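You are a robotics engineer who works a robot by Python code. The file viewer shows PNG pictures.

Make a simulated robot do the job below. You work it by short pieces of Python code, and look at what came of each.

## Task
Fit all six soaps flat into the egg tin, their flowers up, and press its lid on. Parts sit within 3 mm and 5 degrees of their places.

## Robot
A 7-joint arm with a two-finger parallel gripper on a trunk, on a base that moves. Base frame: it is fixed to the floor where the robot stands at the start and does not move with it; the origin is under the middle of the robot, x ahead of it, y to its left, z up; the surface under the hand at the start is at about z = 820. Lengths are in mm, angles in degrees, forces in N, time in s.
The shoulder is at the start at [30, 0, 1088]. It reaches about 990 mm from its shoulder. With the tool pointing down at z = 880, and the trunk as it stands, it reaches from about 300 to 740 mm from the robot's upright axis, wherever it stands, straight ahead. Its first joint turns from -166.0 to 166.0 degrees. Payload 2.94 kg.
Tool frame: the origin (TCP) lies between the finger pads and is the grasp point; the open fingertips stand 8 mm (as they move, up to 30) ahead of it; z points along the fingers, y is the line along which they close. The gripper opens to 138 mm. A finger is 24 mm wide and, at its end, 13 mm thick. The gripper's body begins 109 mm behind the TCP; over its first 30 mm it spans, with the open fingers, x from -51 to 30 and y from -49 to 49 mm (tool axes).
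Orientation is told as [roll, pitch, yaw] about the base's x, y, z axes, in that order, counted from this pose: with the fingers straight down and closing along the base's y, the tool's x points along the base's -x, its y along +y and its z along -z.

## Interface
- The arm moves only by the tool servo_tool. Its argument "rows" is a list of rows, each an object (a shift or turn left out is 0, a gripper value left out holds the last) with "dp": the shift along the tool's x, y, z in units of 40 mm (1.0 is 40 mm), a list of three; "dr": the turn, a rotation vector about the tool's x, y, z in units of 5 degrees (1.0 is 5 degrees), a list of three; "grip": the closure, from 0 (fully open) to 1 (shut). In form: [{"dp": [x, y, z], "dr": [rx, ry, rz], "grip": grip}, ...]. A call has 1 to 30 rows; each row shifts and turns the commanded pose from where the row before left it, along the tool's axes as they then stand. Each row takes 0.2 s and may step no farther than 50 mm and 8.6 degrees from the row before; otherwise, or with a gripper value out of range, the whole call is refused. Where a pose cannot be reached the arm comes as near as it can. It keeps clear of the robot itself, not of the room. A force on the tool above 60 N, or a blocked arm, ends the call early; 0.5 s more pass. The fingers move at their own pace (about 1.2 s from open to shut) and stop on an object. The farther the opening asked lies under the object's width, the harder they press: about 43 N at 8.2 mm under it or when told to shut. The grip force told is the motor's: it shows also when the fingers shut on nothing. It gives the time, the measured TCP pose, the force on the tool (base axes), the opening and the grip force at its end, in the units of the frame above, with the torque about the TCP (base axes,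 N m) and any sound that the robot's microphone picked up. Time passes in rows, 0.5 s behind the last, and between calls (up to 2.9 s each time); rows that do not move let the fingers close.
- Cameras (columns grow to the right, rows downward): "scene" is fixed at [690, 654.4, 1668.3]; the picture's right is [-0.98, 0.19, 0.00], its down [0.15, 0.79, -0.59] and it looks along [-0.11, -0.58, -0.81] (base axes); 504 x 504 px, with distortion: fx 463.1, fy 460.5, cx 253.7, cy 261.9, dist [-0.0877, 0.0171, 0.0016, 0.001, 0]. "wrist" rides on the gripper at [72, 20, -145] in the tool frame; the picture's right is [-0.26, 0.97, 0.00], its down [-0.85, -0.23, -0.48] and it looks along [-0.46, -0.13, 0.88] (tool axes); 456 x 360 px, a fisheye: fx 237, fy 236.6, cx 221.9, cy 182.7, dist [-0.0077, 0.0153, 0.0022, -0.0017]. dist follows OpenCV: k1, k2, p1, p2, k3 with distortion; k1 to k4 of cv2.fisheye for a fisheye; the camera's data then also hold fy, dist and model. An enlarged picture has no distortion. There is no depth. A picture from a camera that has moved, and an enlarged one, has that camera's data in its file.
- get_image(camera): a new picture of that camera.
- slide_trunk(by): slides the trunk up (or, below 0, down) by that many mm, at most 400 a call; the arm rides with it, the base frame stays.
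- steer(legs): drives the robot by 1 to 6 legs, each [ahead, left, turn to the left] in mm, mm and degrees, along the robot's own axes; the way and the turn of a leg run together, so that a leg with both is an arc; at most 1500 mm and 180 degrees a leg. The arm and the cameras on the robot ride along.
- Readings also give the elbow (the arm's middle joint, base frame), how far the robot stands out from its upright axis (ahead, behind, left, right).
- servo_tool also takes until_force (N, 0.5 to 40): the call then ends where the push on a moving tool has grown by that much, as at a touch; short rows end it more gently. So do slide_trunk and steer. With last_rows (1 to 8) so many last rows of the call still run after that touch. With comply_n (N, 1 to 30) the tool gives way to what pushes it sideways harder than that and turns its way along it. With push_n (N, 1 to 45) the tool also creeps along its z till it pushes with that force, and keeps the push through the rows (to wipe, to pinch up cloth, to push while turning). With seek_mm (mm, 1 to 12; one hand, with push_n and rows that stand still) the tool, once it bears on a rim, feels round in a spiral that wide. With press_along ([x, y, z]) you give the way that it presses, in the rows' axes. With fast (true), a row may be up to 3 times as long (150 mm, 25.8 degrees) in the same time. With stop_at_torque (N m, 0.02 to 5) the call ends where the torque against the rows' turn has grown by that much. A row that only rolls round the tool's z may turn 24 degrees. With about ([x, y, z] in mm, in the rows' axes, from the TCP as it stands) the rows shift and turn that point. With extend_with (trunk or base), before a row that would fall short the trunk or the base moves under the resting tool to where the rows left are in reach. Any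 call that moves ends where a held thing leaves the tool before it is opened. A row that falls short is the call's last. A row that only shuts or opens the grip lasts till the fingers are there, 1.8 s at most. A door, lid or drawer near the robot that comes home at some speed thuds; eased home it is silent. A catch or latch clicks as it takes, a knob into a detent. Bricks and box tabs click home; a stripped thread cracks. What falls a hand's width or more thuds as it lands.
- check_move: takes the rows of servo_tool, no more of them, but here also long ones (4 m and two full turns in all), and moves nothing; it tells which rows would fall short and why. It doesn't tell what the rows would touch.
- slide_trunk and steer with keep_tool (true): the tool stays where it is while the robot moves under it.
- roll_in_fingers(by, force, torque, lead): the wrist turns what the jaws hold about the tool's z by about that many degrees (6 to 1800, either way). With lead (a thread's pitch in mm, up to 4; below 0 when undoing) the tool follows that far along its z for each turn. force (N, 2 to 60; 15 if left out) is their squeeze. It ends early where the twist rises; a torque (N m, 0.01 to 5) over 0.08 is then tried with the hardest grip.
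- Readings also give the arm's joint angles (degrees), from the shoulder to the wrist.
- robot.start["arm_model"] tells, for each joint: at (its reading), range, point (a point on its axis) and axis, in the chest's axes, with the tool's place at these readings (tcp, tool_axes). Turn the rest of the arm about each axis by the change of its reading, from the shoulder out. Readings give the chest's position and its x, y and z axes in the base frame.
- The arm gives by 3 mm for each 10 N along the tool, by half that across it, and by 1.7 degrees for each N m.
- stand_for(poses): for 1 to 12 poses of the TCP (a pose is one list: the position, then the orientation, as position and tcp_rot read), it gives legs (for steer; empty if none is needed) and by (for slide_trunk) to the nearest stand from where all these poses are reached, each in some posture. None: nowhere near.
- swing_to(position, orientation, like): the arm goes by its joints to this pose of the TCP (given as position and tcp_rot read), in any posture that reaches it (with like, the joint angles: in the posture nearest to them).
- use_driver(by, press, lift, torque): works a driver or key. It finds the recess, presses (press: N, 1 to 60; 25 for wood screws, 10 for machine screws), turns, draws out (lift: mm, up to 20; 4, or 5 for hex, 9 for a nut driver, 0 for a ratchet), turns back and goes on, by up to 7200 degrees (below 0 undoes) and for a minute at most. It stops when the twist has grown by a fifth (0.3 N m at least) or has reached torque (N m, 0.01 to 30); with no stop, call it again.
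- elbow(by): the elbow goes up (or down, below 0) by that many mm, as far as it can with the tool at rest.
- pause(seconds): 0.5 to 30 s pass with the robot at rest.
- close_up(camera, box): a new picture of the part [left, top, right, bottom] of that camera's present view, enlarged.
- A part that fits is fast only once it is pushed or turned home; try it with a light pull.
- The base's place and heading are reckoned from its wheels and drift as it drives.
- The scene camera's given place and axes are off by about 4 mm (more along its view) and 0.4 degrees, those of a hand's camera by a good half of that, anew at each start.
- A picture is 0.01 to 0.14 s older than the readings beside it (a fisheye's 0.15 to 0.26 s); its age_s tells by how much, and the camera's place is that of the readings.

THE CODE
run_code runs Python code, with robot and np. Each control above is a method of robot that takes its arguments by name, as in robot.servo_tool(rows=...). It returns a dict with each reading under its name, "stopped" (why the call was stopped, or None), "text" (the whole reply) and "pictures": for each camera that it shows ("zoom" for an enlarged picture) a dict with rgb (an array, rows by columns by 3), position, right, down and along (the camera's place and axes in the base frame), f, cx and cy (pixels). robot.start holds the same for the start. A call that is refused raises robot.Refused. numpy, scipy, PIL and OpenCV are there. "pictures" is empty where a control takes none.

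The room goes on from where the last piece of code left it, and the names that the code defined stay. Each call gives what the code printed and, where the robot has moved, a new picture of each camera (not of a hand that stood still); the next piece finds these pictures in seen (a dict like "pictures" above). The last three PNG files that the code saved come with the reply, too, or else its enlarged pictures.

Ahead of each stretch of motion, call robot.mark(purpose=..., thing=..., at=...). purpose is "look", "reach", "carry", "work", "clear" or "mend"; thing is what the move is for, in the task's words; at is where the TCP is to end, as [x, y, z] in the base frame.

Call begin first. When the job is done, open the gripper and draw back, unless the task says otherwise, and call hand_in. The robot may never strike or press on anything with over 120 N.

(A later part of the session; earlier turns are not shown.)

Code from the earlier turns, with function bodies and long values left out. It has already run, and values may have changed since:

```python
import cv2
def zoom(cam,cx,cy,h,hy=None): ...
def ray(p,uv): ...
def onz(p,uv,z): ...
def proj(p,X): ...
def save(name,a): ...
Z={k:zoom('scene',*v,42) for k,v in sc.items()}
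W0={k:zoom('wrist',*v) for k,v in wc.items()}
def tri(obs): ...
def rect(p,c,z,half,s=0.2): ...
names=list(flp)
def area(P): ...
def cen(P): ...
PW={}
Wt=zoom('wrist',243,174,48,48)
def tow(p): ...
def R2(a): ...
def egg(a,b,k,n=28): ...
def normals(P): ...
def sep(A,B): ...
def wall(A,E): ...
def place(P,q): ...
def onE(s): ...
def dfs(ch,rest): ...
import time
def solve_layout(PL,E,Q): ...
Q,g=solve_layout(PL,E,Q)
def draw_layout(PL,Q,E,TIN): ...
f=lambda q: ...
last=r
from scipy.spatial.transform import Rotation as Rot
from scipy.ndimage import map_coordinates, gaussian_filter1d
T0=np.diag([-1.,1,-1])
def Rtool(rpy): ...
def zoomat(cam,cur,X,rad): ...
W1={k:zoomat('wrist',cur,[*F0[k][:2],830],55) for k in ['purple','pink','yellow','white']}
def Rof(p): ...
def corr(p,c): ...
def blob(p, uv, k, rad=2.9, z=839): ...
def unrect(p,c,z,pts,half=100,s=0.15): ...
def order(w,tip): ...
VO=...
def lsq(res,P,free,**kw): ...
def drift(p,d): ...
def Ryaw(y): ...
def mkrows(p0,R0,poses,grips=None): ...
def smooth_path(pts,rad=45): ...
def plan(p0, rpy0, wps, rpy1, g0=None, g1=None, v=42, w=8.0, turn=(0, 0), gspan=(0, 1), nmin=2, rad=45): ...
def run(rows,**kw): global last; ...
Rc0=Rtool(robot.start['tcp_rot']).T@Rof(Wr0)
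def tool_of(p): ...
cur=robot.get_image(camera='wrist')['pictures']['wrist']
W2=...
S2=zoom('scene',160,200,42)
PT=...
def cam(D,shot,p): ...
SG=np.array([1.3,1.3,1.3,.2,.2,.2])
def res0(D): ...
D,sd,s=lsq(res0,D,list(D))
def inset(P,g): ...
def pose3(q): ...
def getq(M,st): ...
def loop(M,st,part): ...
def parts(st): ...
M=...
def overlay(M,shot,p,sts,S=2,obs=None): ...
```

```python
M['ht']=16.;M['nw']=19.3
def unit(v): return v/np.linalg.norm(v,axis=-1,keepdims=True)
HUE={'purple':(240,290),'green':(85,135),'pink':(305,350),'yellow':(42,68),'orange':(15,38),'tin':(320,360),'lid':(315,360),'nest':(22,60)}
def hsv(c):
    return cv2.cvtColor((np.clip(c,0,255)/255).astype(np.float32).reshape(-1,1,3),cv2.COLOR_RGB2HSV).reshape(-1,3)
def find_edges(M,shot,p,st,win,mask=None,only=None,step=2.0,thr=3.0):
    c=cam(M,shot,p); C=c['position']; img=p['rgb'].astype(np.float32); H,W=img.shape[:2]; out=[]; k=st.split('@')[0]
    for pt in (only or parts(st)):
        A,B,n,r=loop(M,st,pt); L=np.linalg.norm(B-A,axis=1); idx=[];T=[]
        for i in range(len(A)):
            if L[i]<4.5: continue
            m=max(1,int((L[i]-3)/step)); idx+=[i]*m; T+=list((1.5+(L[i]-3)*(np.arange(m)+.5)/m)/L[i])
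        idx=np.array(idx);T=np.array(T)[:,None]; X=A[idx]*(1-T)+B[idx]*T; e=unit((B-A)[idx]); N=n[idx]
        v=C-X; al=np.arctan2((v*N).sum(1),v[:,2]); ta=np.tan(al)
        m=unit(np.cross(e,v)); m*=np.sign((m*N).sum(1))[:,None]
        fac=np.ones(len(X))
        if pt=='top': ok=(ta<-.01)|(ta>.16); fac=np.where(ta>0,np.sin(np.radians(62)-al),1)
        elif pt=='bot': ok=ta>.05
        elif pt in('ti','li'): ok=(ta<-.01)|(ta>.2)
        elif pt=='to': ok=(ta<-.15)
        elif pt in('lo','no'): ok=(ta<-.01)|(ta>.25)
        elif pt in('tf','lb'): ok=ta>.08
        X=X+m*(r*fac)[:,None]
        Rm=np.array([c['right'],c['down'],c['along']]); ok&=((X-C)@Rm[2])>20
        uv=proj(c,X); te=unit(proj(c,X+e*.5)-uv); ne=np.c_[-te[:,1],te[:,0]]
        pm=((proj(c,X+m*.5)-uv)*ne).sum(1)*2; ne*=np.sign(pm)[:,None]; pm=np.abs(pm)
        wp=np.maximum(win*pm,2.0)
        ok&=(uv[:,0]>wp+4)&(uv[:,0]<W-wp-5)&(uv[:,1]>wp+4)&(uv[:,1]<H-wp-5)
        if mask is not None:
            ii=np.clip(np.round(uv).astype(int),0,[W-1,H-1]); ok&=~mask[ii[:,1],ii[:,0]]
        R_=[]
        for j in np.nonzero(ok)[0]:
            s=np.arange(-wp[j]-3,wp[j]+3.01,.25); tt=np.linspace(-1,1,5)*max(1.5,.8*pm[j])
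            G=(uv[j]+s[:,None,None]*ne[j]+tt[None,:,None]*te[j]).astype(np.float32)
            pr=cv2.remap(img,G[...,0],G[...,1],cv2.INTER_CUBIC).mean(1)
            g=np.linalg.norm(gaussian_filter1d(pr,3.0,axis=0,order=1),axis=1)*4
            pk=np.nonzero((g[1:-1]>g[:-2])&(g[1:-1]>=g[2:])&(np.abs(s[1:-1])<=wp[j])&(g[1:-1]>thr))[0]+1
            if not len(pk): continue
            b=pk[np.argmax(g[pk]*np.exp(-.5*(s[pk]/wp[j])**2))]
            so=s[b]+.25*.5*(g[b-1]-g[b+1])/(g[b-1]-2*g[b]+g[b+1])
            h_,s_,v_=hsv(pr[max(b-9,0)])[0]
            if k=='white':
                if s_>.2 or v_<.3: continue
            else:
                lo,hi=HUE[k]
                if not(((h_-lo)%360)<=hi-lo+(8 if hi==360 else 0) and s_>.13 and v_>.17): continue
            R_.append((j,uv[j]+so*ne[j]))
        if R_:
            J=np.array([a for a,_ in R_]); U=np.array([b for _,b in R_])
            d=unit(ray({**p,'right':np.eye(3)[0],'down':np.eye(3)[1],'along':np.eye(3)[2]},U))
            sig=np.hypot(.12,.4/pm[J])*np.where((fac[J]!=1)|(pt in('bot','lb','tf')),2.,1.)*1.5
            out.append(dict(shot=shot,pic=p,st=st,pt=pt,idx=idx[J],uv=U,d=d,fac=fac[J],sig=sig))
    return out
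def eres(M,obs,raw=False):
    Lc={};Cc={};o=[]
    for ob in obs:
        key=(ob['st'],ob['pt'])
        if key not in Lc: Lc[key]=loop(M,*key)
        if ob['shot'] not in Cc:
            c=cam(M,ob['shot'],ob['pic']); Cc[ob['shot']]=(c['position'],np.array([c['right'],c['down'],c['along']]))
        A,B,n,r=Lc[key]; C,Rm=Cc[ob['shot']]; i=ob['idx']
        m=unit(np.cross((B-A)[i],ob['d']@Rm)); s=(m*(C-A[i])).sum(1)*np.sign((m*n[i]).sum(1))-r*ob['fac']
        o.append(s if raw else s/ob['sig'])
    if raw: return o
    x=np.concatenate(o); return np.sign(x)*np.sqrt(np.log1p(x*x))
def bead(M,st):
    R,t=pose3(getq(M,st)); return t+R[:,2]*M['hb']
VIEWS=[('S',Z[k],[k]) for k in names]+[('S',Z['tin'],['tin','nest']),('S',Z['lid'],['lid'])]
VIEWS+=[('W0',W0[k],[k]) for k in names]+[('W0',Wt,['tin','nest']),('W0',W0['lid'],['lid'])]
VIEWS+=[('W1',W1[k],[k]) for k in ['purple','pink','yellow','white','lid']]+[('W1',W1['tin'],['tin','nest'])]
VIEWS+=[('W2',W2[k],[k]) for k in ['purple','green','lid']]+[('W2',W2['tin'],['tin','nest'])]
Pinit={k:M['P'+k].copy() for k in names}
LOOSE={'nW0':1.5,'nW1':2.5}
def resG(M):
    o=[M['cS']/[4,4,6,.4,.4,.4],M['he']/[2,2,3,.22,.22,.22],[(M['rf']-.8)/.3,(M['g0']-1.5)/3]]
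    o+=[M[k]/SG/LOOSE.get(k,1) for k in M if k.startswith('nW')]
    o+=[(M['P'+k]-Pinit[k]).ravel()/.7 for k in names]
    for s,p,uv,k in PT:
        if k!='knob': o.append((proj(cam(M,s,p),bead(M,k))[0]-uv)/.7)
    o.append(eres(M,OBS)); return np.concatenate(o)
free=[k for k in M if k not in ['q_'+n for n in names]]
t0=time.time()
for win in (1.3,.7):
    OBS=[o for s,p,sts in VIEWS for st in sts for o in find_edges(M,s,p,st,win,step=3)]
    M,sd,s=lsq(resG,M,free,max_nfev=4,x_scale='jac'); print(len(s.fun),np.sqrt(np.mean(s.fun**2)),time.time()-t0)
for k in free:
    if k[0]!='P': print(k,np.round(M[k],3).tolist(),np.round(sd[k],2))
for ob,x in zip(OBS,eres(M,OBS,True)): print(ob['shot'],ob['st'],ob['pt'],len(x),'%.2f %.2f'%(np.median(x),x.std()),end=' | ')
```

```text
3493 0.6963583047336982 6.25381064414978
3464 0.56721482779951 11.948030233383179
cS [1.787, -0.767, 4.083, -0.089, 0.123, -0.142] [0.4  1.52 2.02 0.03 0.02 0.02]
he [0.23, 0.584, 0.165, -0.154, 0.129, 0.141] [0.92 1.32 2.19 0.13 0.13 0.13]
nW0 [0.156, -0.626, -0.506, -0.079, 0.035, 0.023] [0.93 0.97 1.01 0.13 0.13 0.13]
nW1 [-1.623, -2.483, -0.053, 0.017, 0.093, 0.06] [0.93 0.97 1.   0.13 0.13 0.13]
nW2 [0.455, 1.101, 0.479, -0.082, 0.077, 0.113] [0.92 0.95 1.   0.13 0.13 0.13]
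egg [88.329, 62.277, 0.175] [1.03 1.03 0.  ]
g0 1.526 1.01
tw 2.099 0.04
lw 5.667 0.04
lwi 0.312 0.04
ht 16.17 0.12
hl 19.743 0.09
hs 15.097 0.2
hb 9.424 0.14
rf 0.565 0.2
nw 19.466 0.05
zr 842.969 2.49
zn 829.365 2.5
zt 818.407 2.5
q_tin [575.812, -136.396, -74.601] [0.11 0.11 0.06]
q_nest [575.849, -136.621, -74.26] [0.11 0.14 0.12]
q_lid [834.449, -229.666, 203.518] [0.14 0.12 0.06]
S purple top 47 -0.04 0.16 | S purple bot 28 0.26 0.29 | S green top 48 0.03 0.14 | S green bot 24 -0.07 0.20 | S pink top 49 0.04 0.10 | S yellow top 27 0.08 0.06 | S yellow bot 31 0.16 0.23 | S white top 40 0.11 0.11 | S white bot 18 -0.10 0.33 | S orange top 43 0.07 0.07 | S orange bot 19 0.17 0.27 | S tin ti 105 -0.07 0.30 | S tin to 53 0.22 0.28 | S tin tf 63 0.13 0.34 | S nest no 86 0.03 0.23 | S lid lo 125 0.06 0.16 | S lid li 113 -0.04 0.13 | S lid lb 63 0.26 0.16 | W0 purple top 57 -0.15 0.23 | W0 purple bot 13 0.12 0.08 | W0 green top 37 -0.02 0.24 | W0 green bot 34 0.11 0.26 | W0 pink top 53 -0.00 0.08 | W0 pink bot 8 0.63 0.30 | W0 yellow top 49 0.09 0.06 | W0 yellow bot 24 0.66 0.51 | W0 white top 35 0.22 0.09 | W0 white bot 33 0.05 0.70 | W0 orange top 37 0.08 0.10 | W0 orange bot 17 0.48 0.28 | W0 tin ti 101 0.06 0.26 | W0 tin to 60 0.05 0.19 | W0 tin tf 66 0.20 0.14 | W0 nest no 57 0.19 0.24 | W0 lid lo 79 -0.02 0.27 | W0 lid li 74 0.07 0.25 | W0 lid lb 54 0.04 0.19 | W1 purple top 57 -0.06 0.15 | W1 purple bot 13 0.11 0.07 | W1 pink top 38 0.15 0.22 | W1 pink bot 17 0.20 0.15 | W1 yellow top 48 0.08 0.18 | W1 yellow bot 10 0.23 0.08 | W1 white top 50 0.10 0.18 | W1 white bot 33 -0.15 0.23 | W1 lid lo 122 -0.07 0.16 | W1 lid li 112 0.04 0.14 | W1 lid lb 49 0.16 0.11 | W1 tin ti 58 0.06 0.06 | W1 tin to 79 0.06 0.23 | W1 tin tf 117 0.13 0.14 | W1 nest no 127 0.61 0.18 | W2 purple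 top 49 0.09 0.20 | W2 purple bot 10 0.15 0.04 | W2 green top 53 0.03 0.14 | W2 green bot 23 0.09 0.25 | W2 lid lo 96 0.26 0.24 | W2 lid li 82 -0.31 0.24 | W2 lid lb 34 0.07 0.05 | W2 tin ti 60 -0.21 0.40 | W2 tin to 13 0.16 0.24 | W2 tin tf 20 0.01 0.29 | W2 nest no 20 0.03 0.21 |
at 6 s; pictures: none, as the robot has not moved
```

```python
def gn(res,P,free,iters=5):
    # res returns (prior residuals, data residuals); data get Cauchy weights
    sh={k:np.shape(P[k]) for k in free}
    def un(x):
        D=dict(P); i=0
        for k in free:
            n=int(np.prod(sh[k])); D[k]=x[i:i+n].reshape(sh[k]) if sh[k] else x[i]; i+=n
        return D
    x=np.concatenate([np.ravel(P[k]) for k in free]).astype(float)
    for it in range(iters):
        a,b=res(un(x)); r=np.r_[a,b]; J=np.empty((len(r),len(x)))
        for j in range(len(x)):
            y=x.copy(); y[j]+=1e-4; J[:,j]=(np.concatenate(res(un(y)))-r)/1e-4
        dx=np.zeros(len(x))
        for k in range(12):
            c=max(1.,4-k*.5) if it==0 else 1.
            rr=r+J@dx; w=1/(1+(rr/c)**2); w[:len(a)]=1
            Hh=J.T@(J*w[:,None])+1e-6*np.eye(len(x)); dx=-np.linalg.solve(Hh,J.T@(w*r))
        x=x+dx
    return un(x),un(np.sqrt(np.diag(np.linalg.inv(Hh)))),(r+J@dx)[len(a):]
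def eggM(M):
    d=M['de']; dd=np.r_[d,d[13:0:-1]*[1,-1]]; dd[[0,14],1]=0
    return egg(*M['egg'])+dd
def loop(M,st,part):
    k=st.split('@')[0]; sg=1; r=0
    if k in names:
        r=M['rf']; P=inset(M['P'+k],r); z=-r if part=='top' else -M['hs']+r
    else:
        off,z,sg={'ti':(0,0,-1),'to':(M['tw'],0,1),'tf':(0,-M['ht'],-1),'no':(M['nw'],0,1),'lo':(M['lw'],0,1),'li':(M['lwi'],0,-1),'lb':(M['lw'],-M['hl'],1)}[part]
        P=inset(eggM(M),-off-M['g0'])
    R,t=pose3(getq(M,st)); n,_=normals(P)
    A=P@R[:,:2].T+z*R[:,2]+t
    return A,np.roll(A,-1,0),sg*n@R[:,:2].T,r
M['de']=np.zeros((15,2)); M['g0']=1.5
def resG(M):
    o=[M['cS']/[4,4,6,.4,.4,.4],M['he']/[2,2,3,.22,.22,.22],[(M['rf']-.8)/.3],M['de'].ravel()/.5]
    o+=[M[k]/SG/LOOSE.get(k,1) for k in M if k.startswith('nW')]
    o+=[(M['P'+k]-Pinit[k]).ravel()/.7 for k in names]
    for s,p,uv,k in PT:
        if k!='knob': o.append((proj(cam(M,s,p),bead(M,k))[0]-uv)/.7)
    return np.concatenate(o),np.concatenate([x/ob['sig'] for x,ob in zip(eres(M,OBS,True),OBS)])
free=[k for k in M if k not in ['q_'+n for n in names]+['g0']]
t0=time.time()
for win in (1.2,.7):
    OBS=[o for s,p,sts in VIEWS for st in sts for o in find_edges(M,s,p,st,win,step=3)]
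    M,sd,r=gn(resG,M,free,2); print(len(r),np.median(np.abs(r)),time.time()-t0)
for k in free:
    if k[0]!='P': print(k,np.round(M[k],3).tolist(),np.round(sd[k],2) if k!='de' else '')
def report(M,OBS):
    for ob,x in zip(OBS,eres(M,OBS,True)): print(ob['shot'],ob['st'],ob['pt'],len(x),'%.2f %.2f'%(np.median(x),x.std()),end=' | ')
    print()
report(M,OBS)
E=inset(eggM(M),-M['g0']); PL={k:M['P'+k] for k in names}
Q,g=solve_layout(PL,E,Q); print(g,Q)
save('a.png',draw_layout(PL,Q,E,M['q_tin']))
```

```text
3388 0.13540459137946054 4.698416709899902
3379 0.1293939403086502 9.826519250869751
cS [2.914, -0.84, 4.115, -0.091, 0.062, -0.122] [0.32 1.51 2.02 0.02 0.02 0.02]
he [0.386, 0.704, 0.263, -0.142, 0.127, 0.169] [0.92 1.31 2.19 0.13 0.13 0.13]
nW0 [0.256, 0.076, -0.953, 0.014, 0.004, 0.007] [0.92 0.96 1.   0.13 0.13 0.13]
nW1 [-1.199, -3.9, -0.779, -0.15, 0.045, 0.045] [0.92 0.96 1.   0.13 0.13 0.13]
nW2 [0.241, 0.888, 0.597, -0.099, 0.096, 0.129] [0.92 0.95 1.   0.13 0.13 0.13]
egg [88.291, 62.352, 0.173] [0.2  0.2  0.01]
tw 2.253 0.04
lw 5.749 0.03
lwi 0.394 0.03
ht 16.453 0.11
hl 20.073 0.09
hs 15.178 0.19
hb 9.185 0.14
rf 0.11 0.19
nw 19.8 0.03
zr 842.931 2.49
zn 830.613 2.49
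zt 818.397 2.49
q_tin [575.555, -136.155, -74.686] [0.11 0.19 0.05]
q_nest [575.566, -136.122, -74.629] [0.11 0.19 0.06]
q_lid [834.362, -229.56, 203.37] [0.2  0.14 0.05]
de [[-0.046, 0.0], [0.005, -0.112], [0.027, -0.08], [0.082, -0.079], [0.009, 0.001], [0.012, 0.051], [0.046, 0.047], [-0.048, 0.057], [-0.084, 0.049], [-0.103, 0.026], [-0.108, -0.067], [-0.001, -0.051], [0.072, -0.027], [0.046, -0.071], [0.09, 0.0]] 
S purple top 48 -0.00 0.13 | S purple bot 29 0.11 0.28 | S green top 48 -0.08 0.07 | S green bot 24 -0.21 0.23 | S pink top 54 0.01 0.05 | S yellow top 27 -0.07 0.08 | S yellow bot 33 0.10 0.22 | S white top 40 -0.02 0.04 | S white bot 12 -0.22 0.03 | S orange top 43 -0.04 0.04 | S orange bot 14 -0.07 0.13 | S tin ti 105 0.03 0.25 | S tin to 53 0.06 0.26 | S tin tf 60 0.01 0.14 | S nest no 134 -0.03 0.05 | S lid lo 124 0.01 0.04 | S lid li 113 0.00 0.05 | S lid lb 63 -0.06 0.06 | W0 purple top 58 -0.06 0.14 | W0 purple bot 13 -0.00 0.06 | W0 green top 37 -0.05 0.12 | W0 green bot 34 -0.02 0.26 | W0 pink top 53 -0.06 0.06 | W0 pink bot 8 0.24 0.22 | W0 yellow top 50 0.05 0.05 | W0 yellow bot 24 0.28 0.28 | W0 white top 35 0.07 0.06 | W0 white bot 33 0.13 0.55 | W0 orange top 36 0.08 0.08 | W0 orange bot 14 0.25 0.21 | W0 tin ti 112 -0.02 0.28 | W0 tin to 59 0.05 0.13 | W0 tin tf 66 -0.04 0.05 | W0 nest no 97 0.01 0.04 | W0 lid lo 79 -0.00 0.06 | W0 lid li 74 0.01 0.08 | W0 lid lb 54 -0.07 0.07 | W1 purple top 58 -0.03 0.09 | W1 purple bot 15 -0.04 0.05 | W1 pink top 38 -0.00 0.07 | W1 pink bot 18 0.15 0.07 | W1 yellow top 54 0.02 0.07 | W1 yellow bot 11 0.13 0.08 | W1 white top 51 0.05 0.09 | W1 white bot 33 -0.20 0.22 | W1 lid lo 122 -0.03 0.02 | W1 lid li 112 0.02 0.03 | W1 lid lb 49 -0.10 0.03 | W1 tin ti 58 0.06 0.06 | W1 tin to 78 -0.08 0.22 | W1 tin tf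 118 0.07 0.11 | W1 nest no 127 0.03 0.05 | W2 purple top 50 0.09 0.12 | W2 purple bot 11 0.03 0.01 | W2 green top 53 0.02 0.08 | W2 green bot 25 0.26 0.05 | W2 lid lo 97 0.03 0.04 | W2 lid li 83 -0.01 0.04 | W2 lid lb 34 -0.03 0.07 | W2 tin ti 60 0.01 0.40 | W2 tin to 15 0.16 0.11 | W2 tin tf 20 -0.00 0.05 | W2 nest no 29 -0.02 0.05 | 
1.2689778057654375 {'purple': array([ 4.32, 23.67, 79.91]), 'green': array([ -14.05,  -37.78, -122.95]), 'pink': array([-60.27, -14.95,  89.76]), 'yellow': array([-43.69,  35.18, -31.03]), 'white': array([ 39.45, -27.52, 108.57]), 'orange': array([56.93, 16.24, 83.98])}
purple [[ 599.53 -134.07]] 5.219319415292603
green [[ 535.41 -132.58]] 162.3647184074735
pink [[545.22 -81.97]] 15.068801299849127
yellow [[597.95 -84.72]] -105.71723228124193
white [[ 559.44 -181.47]] 33.8821482591016
orange [[ 606.26 -186.78]] 9.297798547460559
at 6 s; pictures: a.png
```

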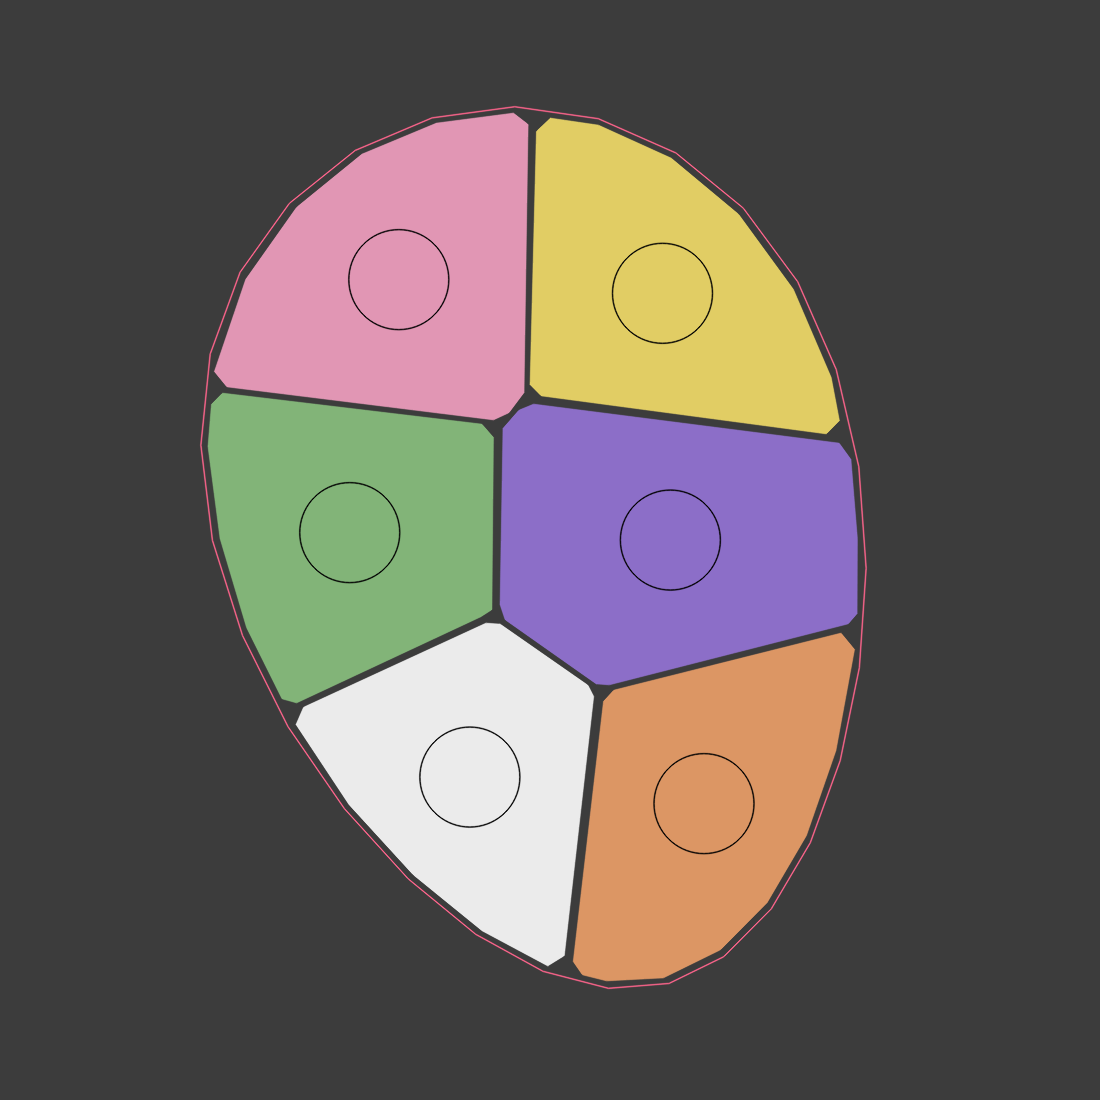

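```python
Fz=zoom('wrist',224,175,60,60)
def tool_cam(p,he=np.zeros(6)):
    q=dict(p); q['position']=np.array([72.,20,-145]); q['right'],q['down'],q['along']=Rc0.T; return corr(q,he)
def mark_pts(im,uv,S,c=(255,0,0)):
    for u in np.atleast_2d(uv): cv2.drawMarker(im,tuple(int(round((v+.5)*S-.5)) for v in u),c,cv2.MARKER_CROSS,12,1)
im=cv2.resize(Fz['rgb'],None,fx=3,fy=3,interpolation=cv2.INTER_CUBIC); im=(255*(im/255.)**.65).astype(np.uint8)
tipc=np.array([[sx*12,sy*(23.15+t),29] for sx in(1,-1) for sy in(1,-1) for t in(0,13)])
mark_pts(im,proj(tool_cam(Fz,M['he']),tipc),3); save('a.png',im)
cW=cam(M,'W2',W2['purple']); cS=cam(M,'S',S2)
X,e=tri([(cW,(381,222)),(cS,(311,397))]); print(X,e)
def tool_from(c,he):
    t=tool_cam(c,he); R=Rof(c)@Rof(t).T; return c['position']-R@t['position'],R
tp,tR=tool_from(cW,M['he']); print(tp,Rot.from_matrix(tR@T0).as_euler('xyz',degrees=True),tR.T@(X-tp))
im=cv2.resize(S2['rgb'],None,fx=2,fy=2,interpolation=cv2.INTER_CUBIC)
mark_pts(im,proj(cS,tipc@tR.T+tp),2); mark_pts(im,proj(cS,np.array([[30,49,-109],[-30,49,-109],[0,49,-109]])@tR.T+tp),2); save('b.png',im)
zp=M['zt']+M['hs']+6
ims=[rect(cam(M,'S',Z[k]),M['q_'+k],zp,20,.1) for k in names]+[rect(cam(M,'W2',W2[k]),M['q_'+k],zp,20,.1) for k in names[:2]]+[rect(cam(M,'W1',W1['pink']),M['q_pink'],zp,20,.1)]
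save('c.png',np.vstack([np.hstack(ims[i:i+3]) for i in(0,3,6)]))
```

```text
[744.22 -57.76 867.01] [np.float64(0.5065849039746191), np.float64(0.5065849039743814)]
[757.8  -93.19 896.11] [-0.08 -0.14  4.82] [10.63 36.49 29.02]
at 6 s; pictures: a.png, b.png, c.png
```

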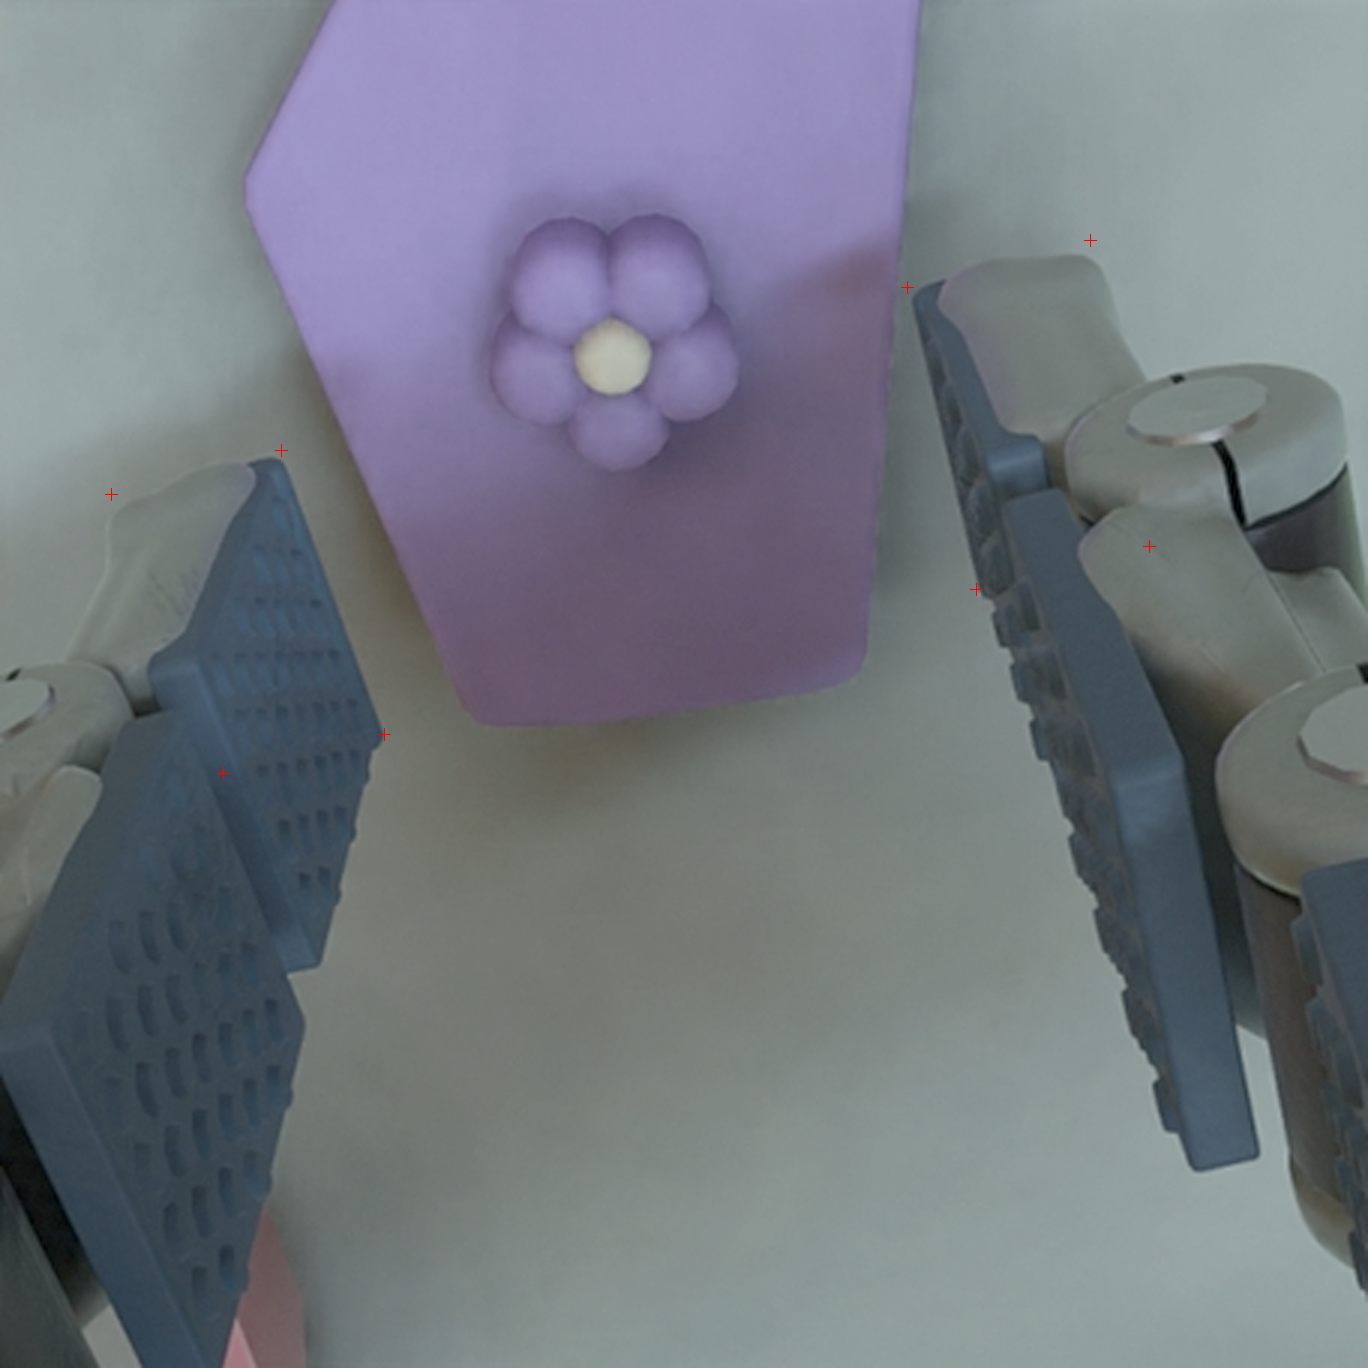

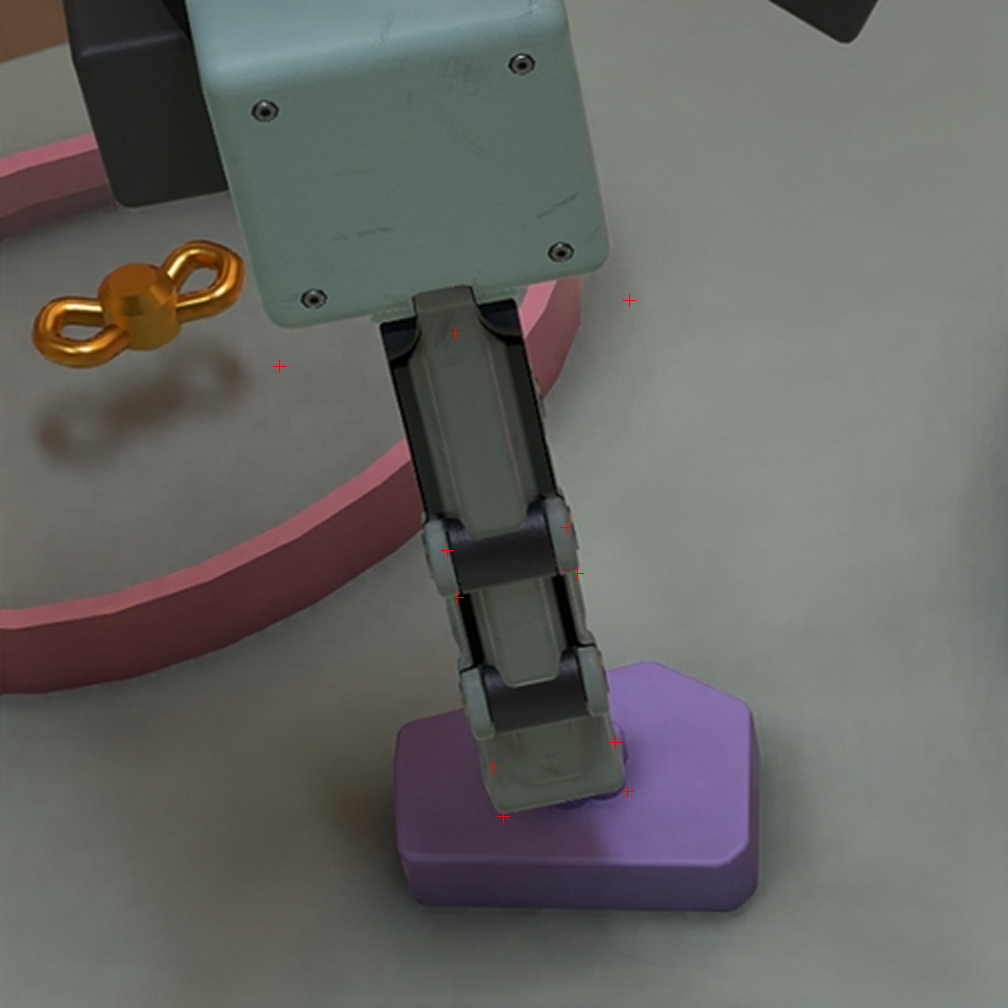

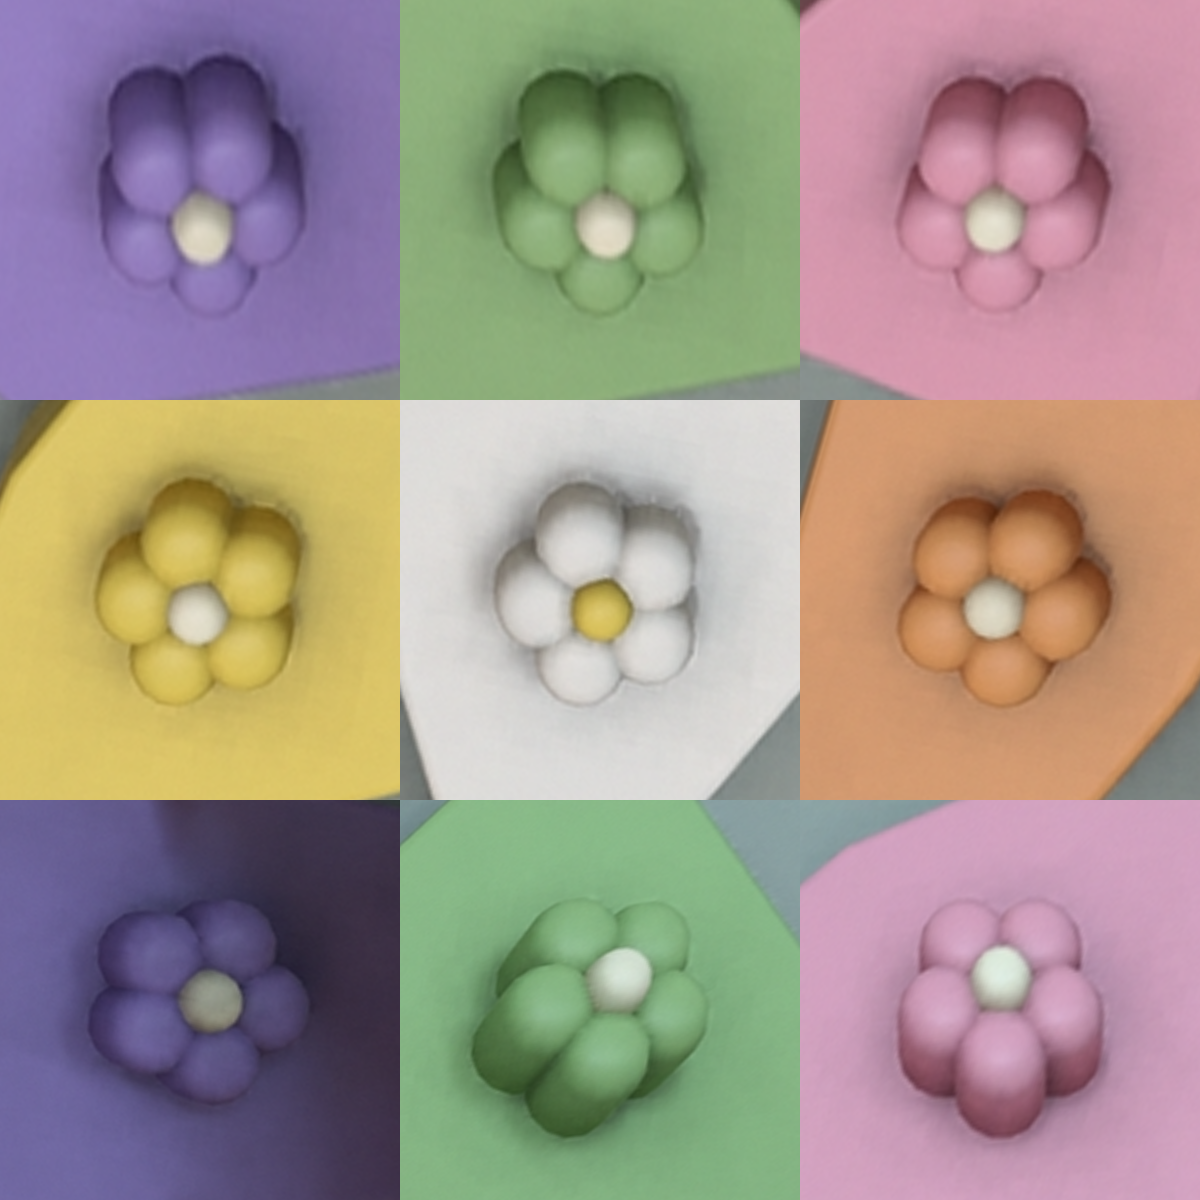

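```python
def hand_mask(p,gap):
    t=tool_cam(p,M['he']); m=np.zeros(p['rgb'].shape[:2],np.uint8); g=gap/2
    boxes=[]
    for sy in(1,-1):
        lv=[(31,13,g-1,g+14.5),(8,13,g-1,g+16),(3,16,g-1,g+22),(-30,17,g-1,g+25),(-45,17,g-2,g+25),(-100,18,min(g,14)-2,max(g+20,45))]
        for a,b in zip(lv[:-1],lv[1:]):
            boxes.append([[sx*l[1],sy*y,l[0]] for l in(a,b) for sx in(1,-1) for y in l[2:]])
    boxes.append([[x,y,z] for x in(31,-51) for y in(-42,42) for z in(-108,-130)])
    for bx in boxes:
        uv=np.clip(proj(t,np.array(bx,float)),-2e4,2e4).astype(np.int32); cv2.fillConvexPoly(m,cv2.convexHull(uv),1)
    return m>0
NS=[2]; SHOTS={}
def shoot(targets,settle=0.5):
    # targets: list of (centre, radius, states)
    global last
    if settle: last=robot.pause(seconds=settle)
    cur=robot.get_image(camera='wrist')['pictures']['wrist']; NS[0]+=1; s='W%d'%NS[0]; M['n'+s]=np.zeros(6)
    V=[(s,zoomat('wrist',cur,X,rad),sts) for X,rad,sts in targets]
    SHOTS[s]=dict(V=V,full=cur,read=last,gap=last['finger_gap']); return s
def euler(R): return Rot.from_matrix(R@T0).as_euler('xyz',degrees=True)
def toolM(M,s): return tool_from(cam(M,s,SHOTS[s]['full']),M['he'])
def fit(s,free=(),prior=None,wins=(4,2,1,.6),quiet=False,sts_only=None,fixcam=False):
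    global M
    S=SHOTS[s]; masks=[hand_mask(p,S['gap']) for _,p,_ in S['V']]
    for win in wins:
        obs=[]
        for (_,p,sts),mk in zip(S['V'],masks):
            for st in sts:
                if sts_only and st not in sts_only: continue
                k=st.split('@')[0]
                if win>1.5 and k=='tin': continue
                obs+=find_edges(M,s,p,st,win,mask=mk|occl(M,s,p,st,sts))
        def res(M):
            a=M['n'+s]/SG/1.5
            if prior: a=np.r_[a,prior(M)]
            return a,np.concatenate([x/ob['sig']/max(1,win) for x,ob in zip(eres(M,obs,True),obs)])
        M,sd,r=gn(res,M,([] if fixcam else ['n'+s])+list(free),2)
    S['obs']=obs; tp,tR=toolM(M,s)
    if not quiet:
        report(M,obs); print(s,'corr',M['n'+s],'tool',tp,euler(tR),'read',S['read']['position'],S['read']['tcp_rot'],'F',S['read']['force'])
        for k in free: print(k,M[k],sd[k])
    return tp,euler(tR)
def occl(M,s,p,st,sts):
    m=np.zeros(p['rgb'].shape[:2],np.uint8); c=cam(M,s,p)
    for o in sts:
        k=o.split('@')[0]
        if o==st or k not in names: continue
        if '@h' in o or (st=='tin' and '@t' in o):
            X=np.r_[loop(M,o,'top')[0],loop(M,o,'bot')[0]] if getq(M,o)[3]>M['zr']+4 else loop(M,o,'top')[0]
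            cv2.fillConvexPoly(m,cv2.convexHull(np.clip(proj(c,X),-2e4,2e4).astype(np.int32)),1)
    return cv2.dilate(m,np.ones((3,3)))>0
def show(s,name='a.png',S=2):
    save(name,np.hstack([overlay(M,s,p,sts,S,SHOTS[s].get('obs')) for _,p,sts in SHOTS[s]['V'][:2]]))
def at(st): q=getq(M,st); return np.array([q[0],q[1],q[3]])
G=lambda gap:1-gap/137.
zg=M['zt']+M['hs']+31.8
rows,_=plan(tp,euler(tR),[[*M['q_purple'][:2],zg+12],[*M['q_purple'][:2],zg]],[0,0,11],0.66,G(32),v=14,turn=(0,8))
run(rows)
s=shoot([(at('purple'),52,['purple']),(at('green'),48,['green']),([615,-138,838],90,['tin','nest']),(at('lid'),95,['lid'])])
tp,te=fit(s); show(s); print('aim',M['q_purple'],zg)
```

```text
t 7.6 pos [752.9, -93.5, 865.5] rot [-0.1, 0.0, 11.6] F [0.1, 1.6, 1.6] T [0.01, 0.02, -0.01] gap 33.4 0.0 stop None J [2.9, 40.9, -10.1, 90.1, 8.6, 49.7, -27.6] chest [183.2, -0.6, 1087.6] {"joints allow a turn about the tool's z of": [230.0, -190.0]}
W3 purple top 33 0.06 0.14 | W3 purple bot 26 -0.02 0.05 | W3 green top 79 0.03 0.08 | W3 green bot 39 0.19 0.03 | W3 tin ti 68 0.03 0.22 | W3 tin to 7 0.02 0.06 | W3 tin tf 18 -0.01 0.06 | W3 nest no 30 0.01 0.07 | W3 lid lo 105 0.01 0.03 | W3 lid li 100 0.01 0.03 | W3 lid lb 42 -0.07 0.06 | 
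W3 corr [-0.91  1.19  0.65 -0.14  0.07  0.06] tool [755.32 -95.06 865.85] [-0.09 -0.02 11.41] read [752.8, -93.4, 865.5] [-0.1, 0.0, 11.6] F [-0.3, -1.5, 1.3]
aim [753.85 -94.46   0.  ] 865.3749150794243
at 8 s; pictures: scene, wrist, a.png
```

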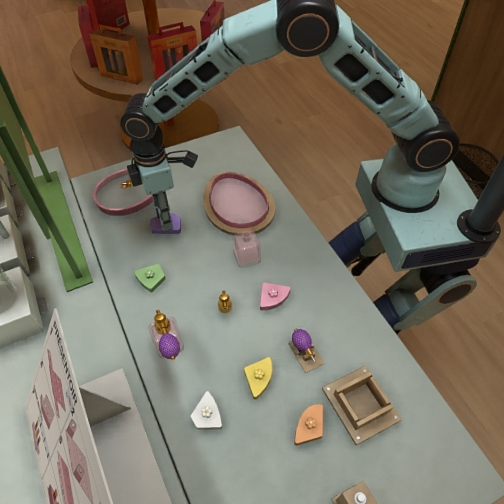

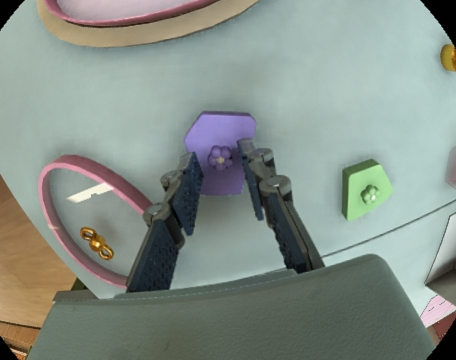

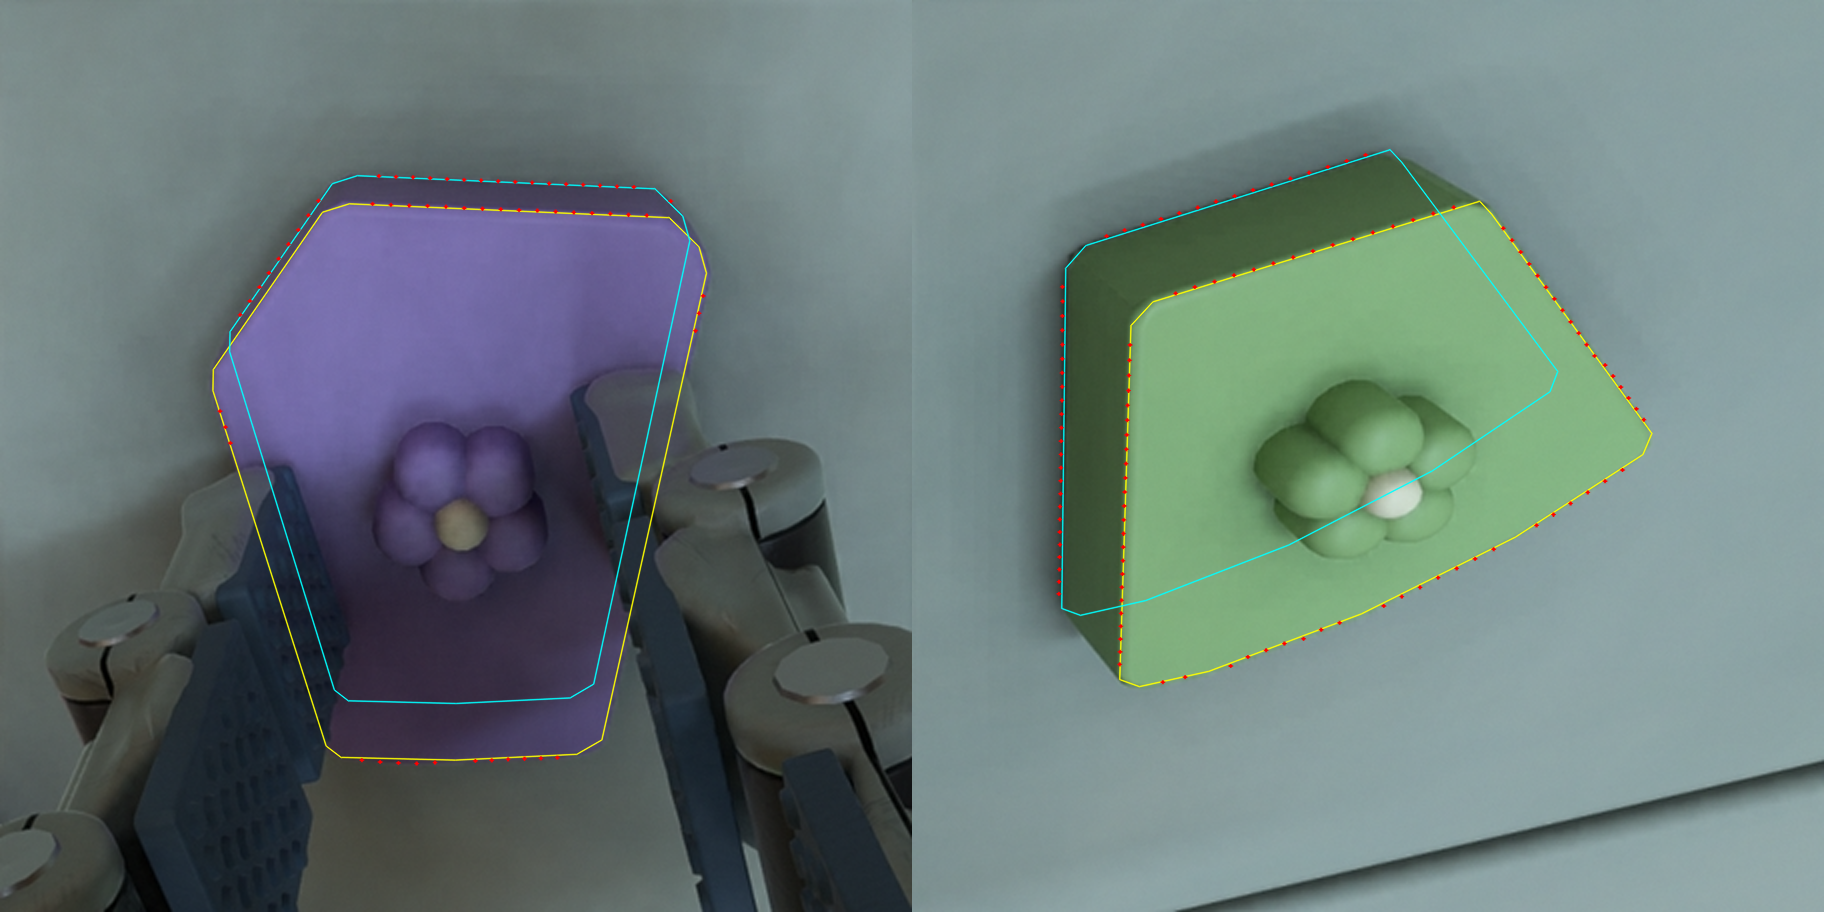

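```python
run([{'grip':G(14)}])
M['q_purple@h']=getq(M,'purple')
s=shoot([(at('purple'),52,['purple@h']),(at('green'),48,['green']),([615,-138,838],90,['tin','nest']),(at('lid'),95,['lid'])],settle=0)
def held_prior(st,z,sz=.5,st_=.7): return lambda M:np.r_[(M['q_'+st][3]-z)/sz,M['q_'+st][4:]/st_]
tp,te=fit(s,['q_purple@h'],held_prior('purple@h',at('purple')[2])); show(s)
```

```text
t 9.1 pos [752.8, -93.3, 865.4] rot [0.0, 0.1, 11.6] F [0.3, -0.3, -0.2] T [0.0, -0.02, 0.0] gap 20.1 20.7 stop None J [2.9, 40.9, -10.1, 90.1, 8.6, 49.7, -27.6] chest [183.3, -0.6, 1087.6] {'mean force': [0.17, 0.09, 0.27], "joints allow a turn about the tool's z of": [230.0, -190.0]}
W4 purple@h top 29 -0.02 0.06 | W4 purple@h bot 26 0.00 0.09 | W4 green top 79 0.01 0.07 | W4 green bot 39 0.17 0.04 | W4 tin ti 69 0.03 0.05 | W4 tin to 8 0.04 0.14 | W4 tin tf 18 -0.01 0.05 | W4 nest no 31 0.02 0.07 | W4 lid lo 108 0.02 0.04 | W4 lid li 104 0.01 0.03 | W4 lid lb 46 -0.08 0.05 | 
W4 corr [-0.82  1.26  0.7  -0.13  0.06  0.06] tool [755.31 -94.89 865.78] [-0.08  0.02 11.4 ] read [752.8, -93.3, 865.4] [0.0, 0.1, 11.6] F [0.3, -0.3, -0.2]
q_purple@h [754.03 -95.3   -0.22 833.72  -0.31  -0.23] [0.12 0.16 0.4  0.3  0.63 0.34]
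at 9 s; pictures: scene, wrist, a.png
```

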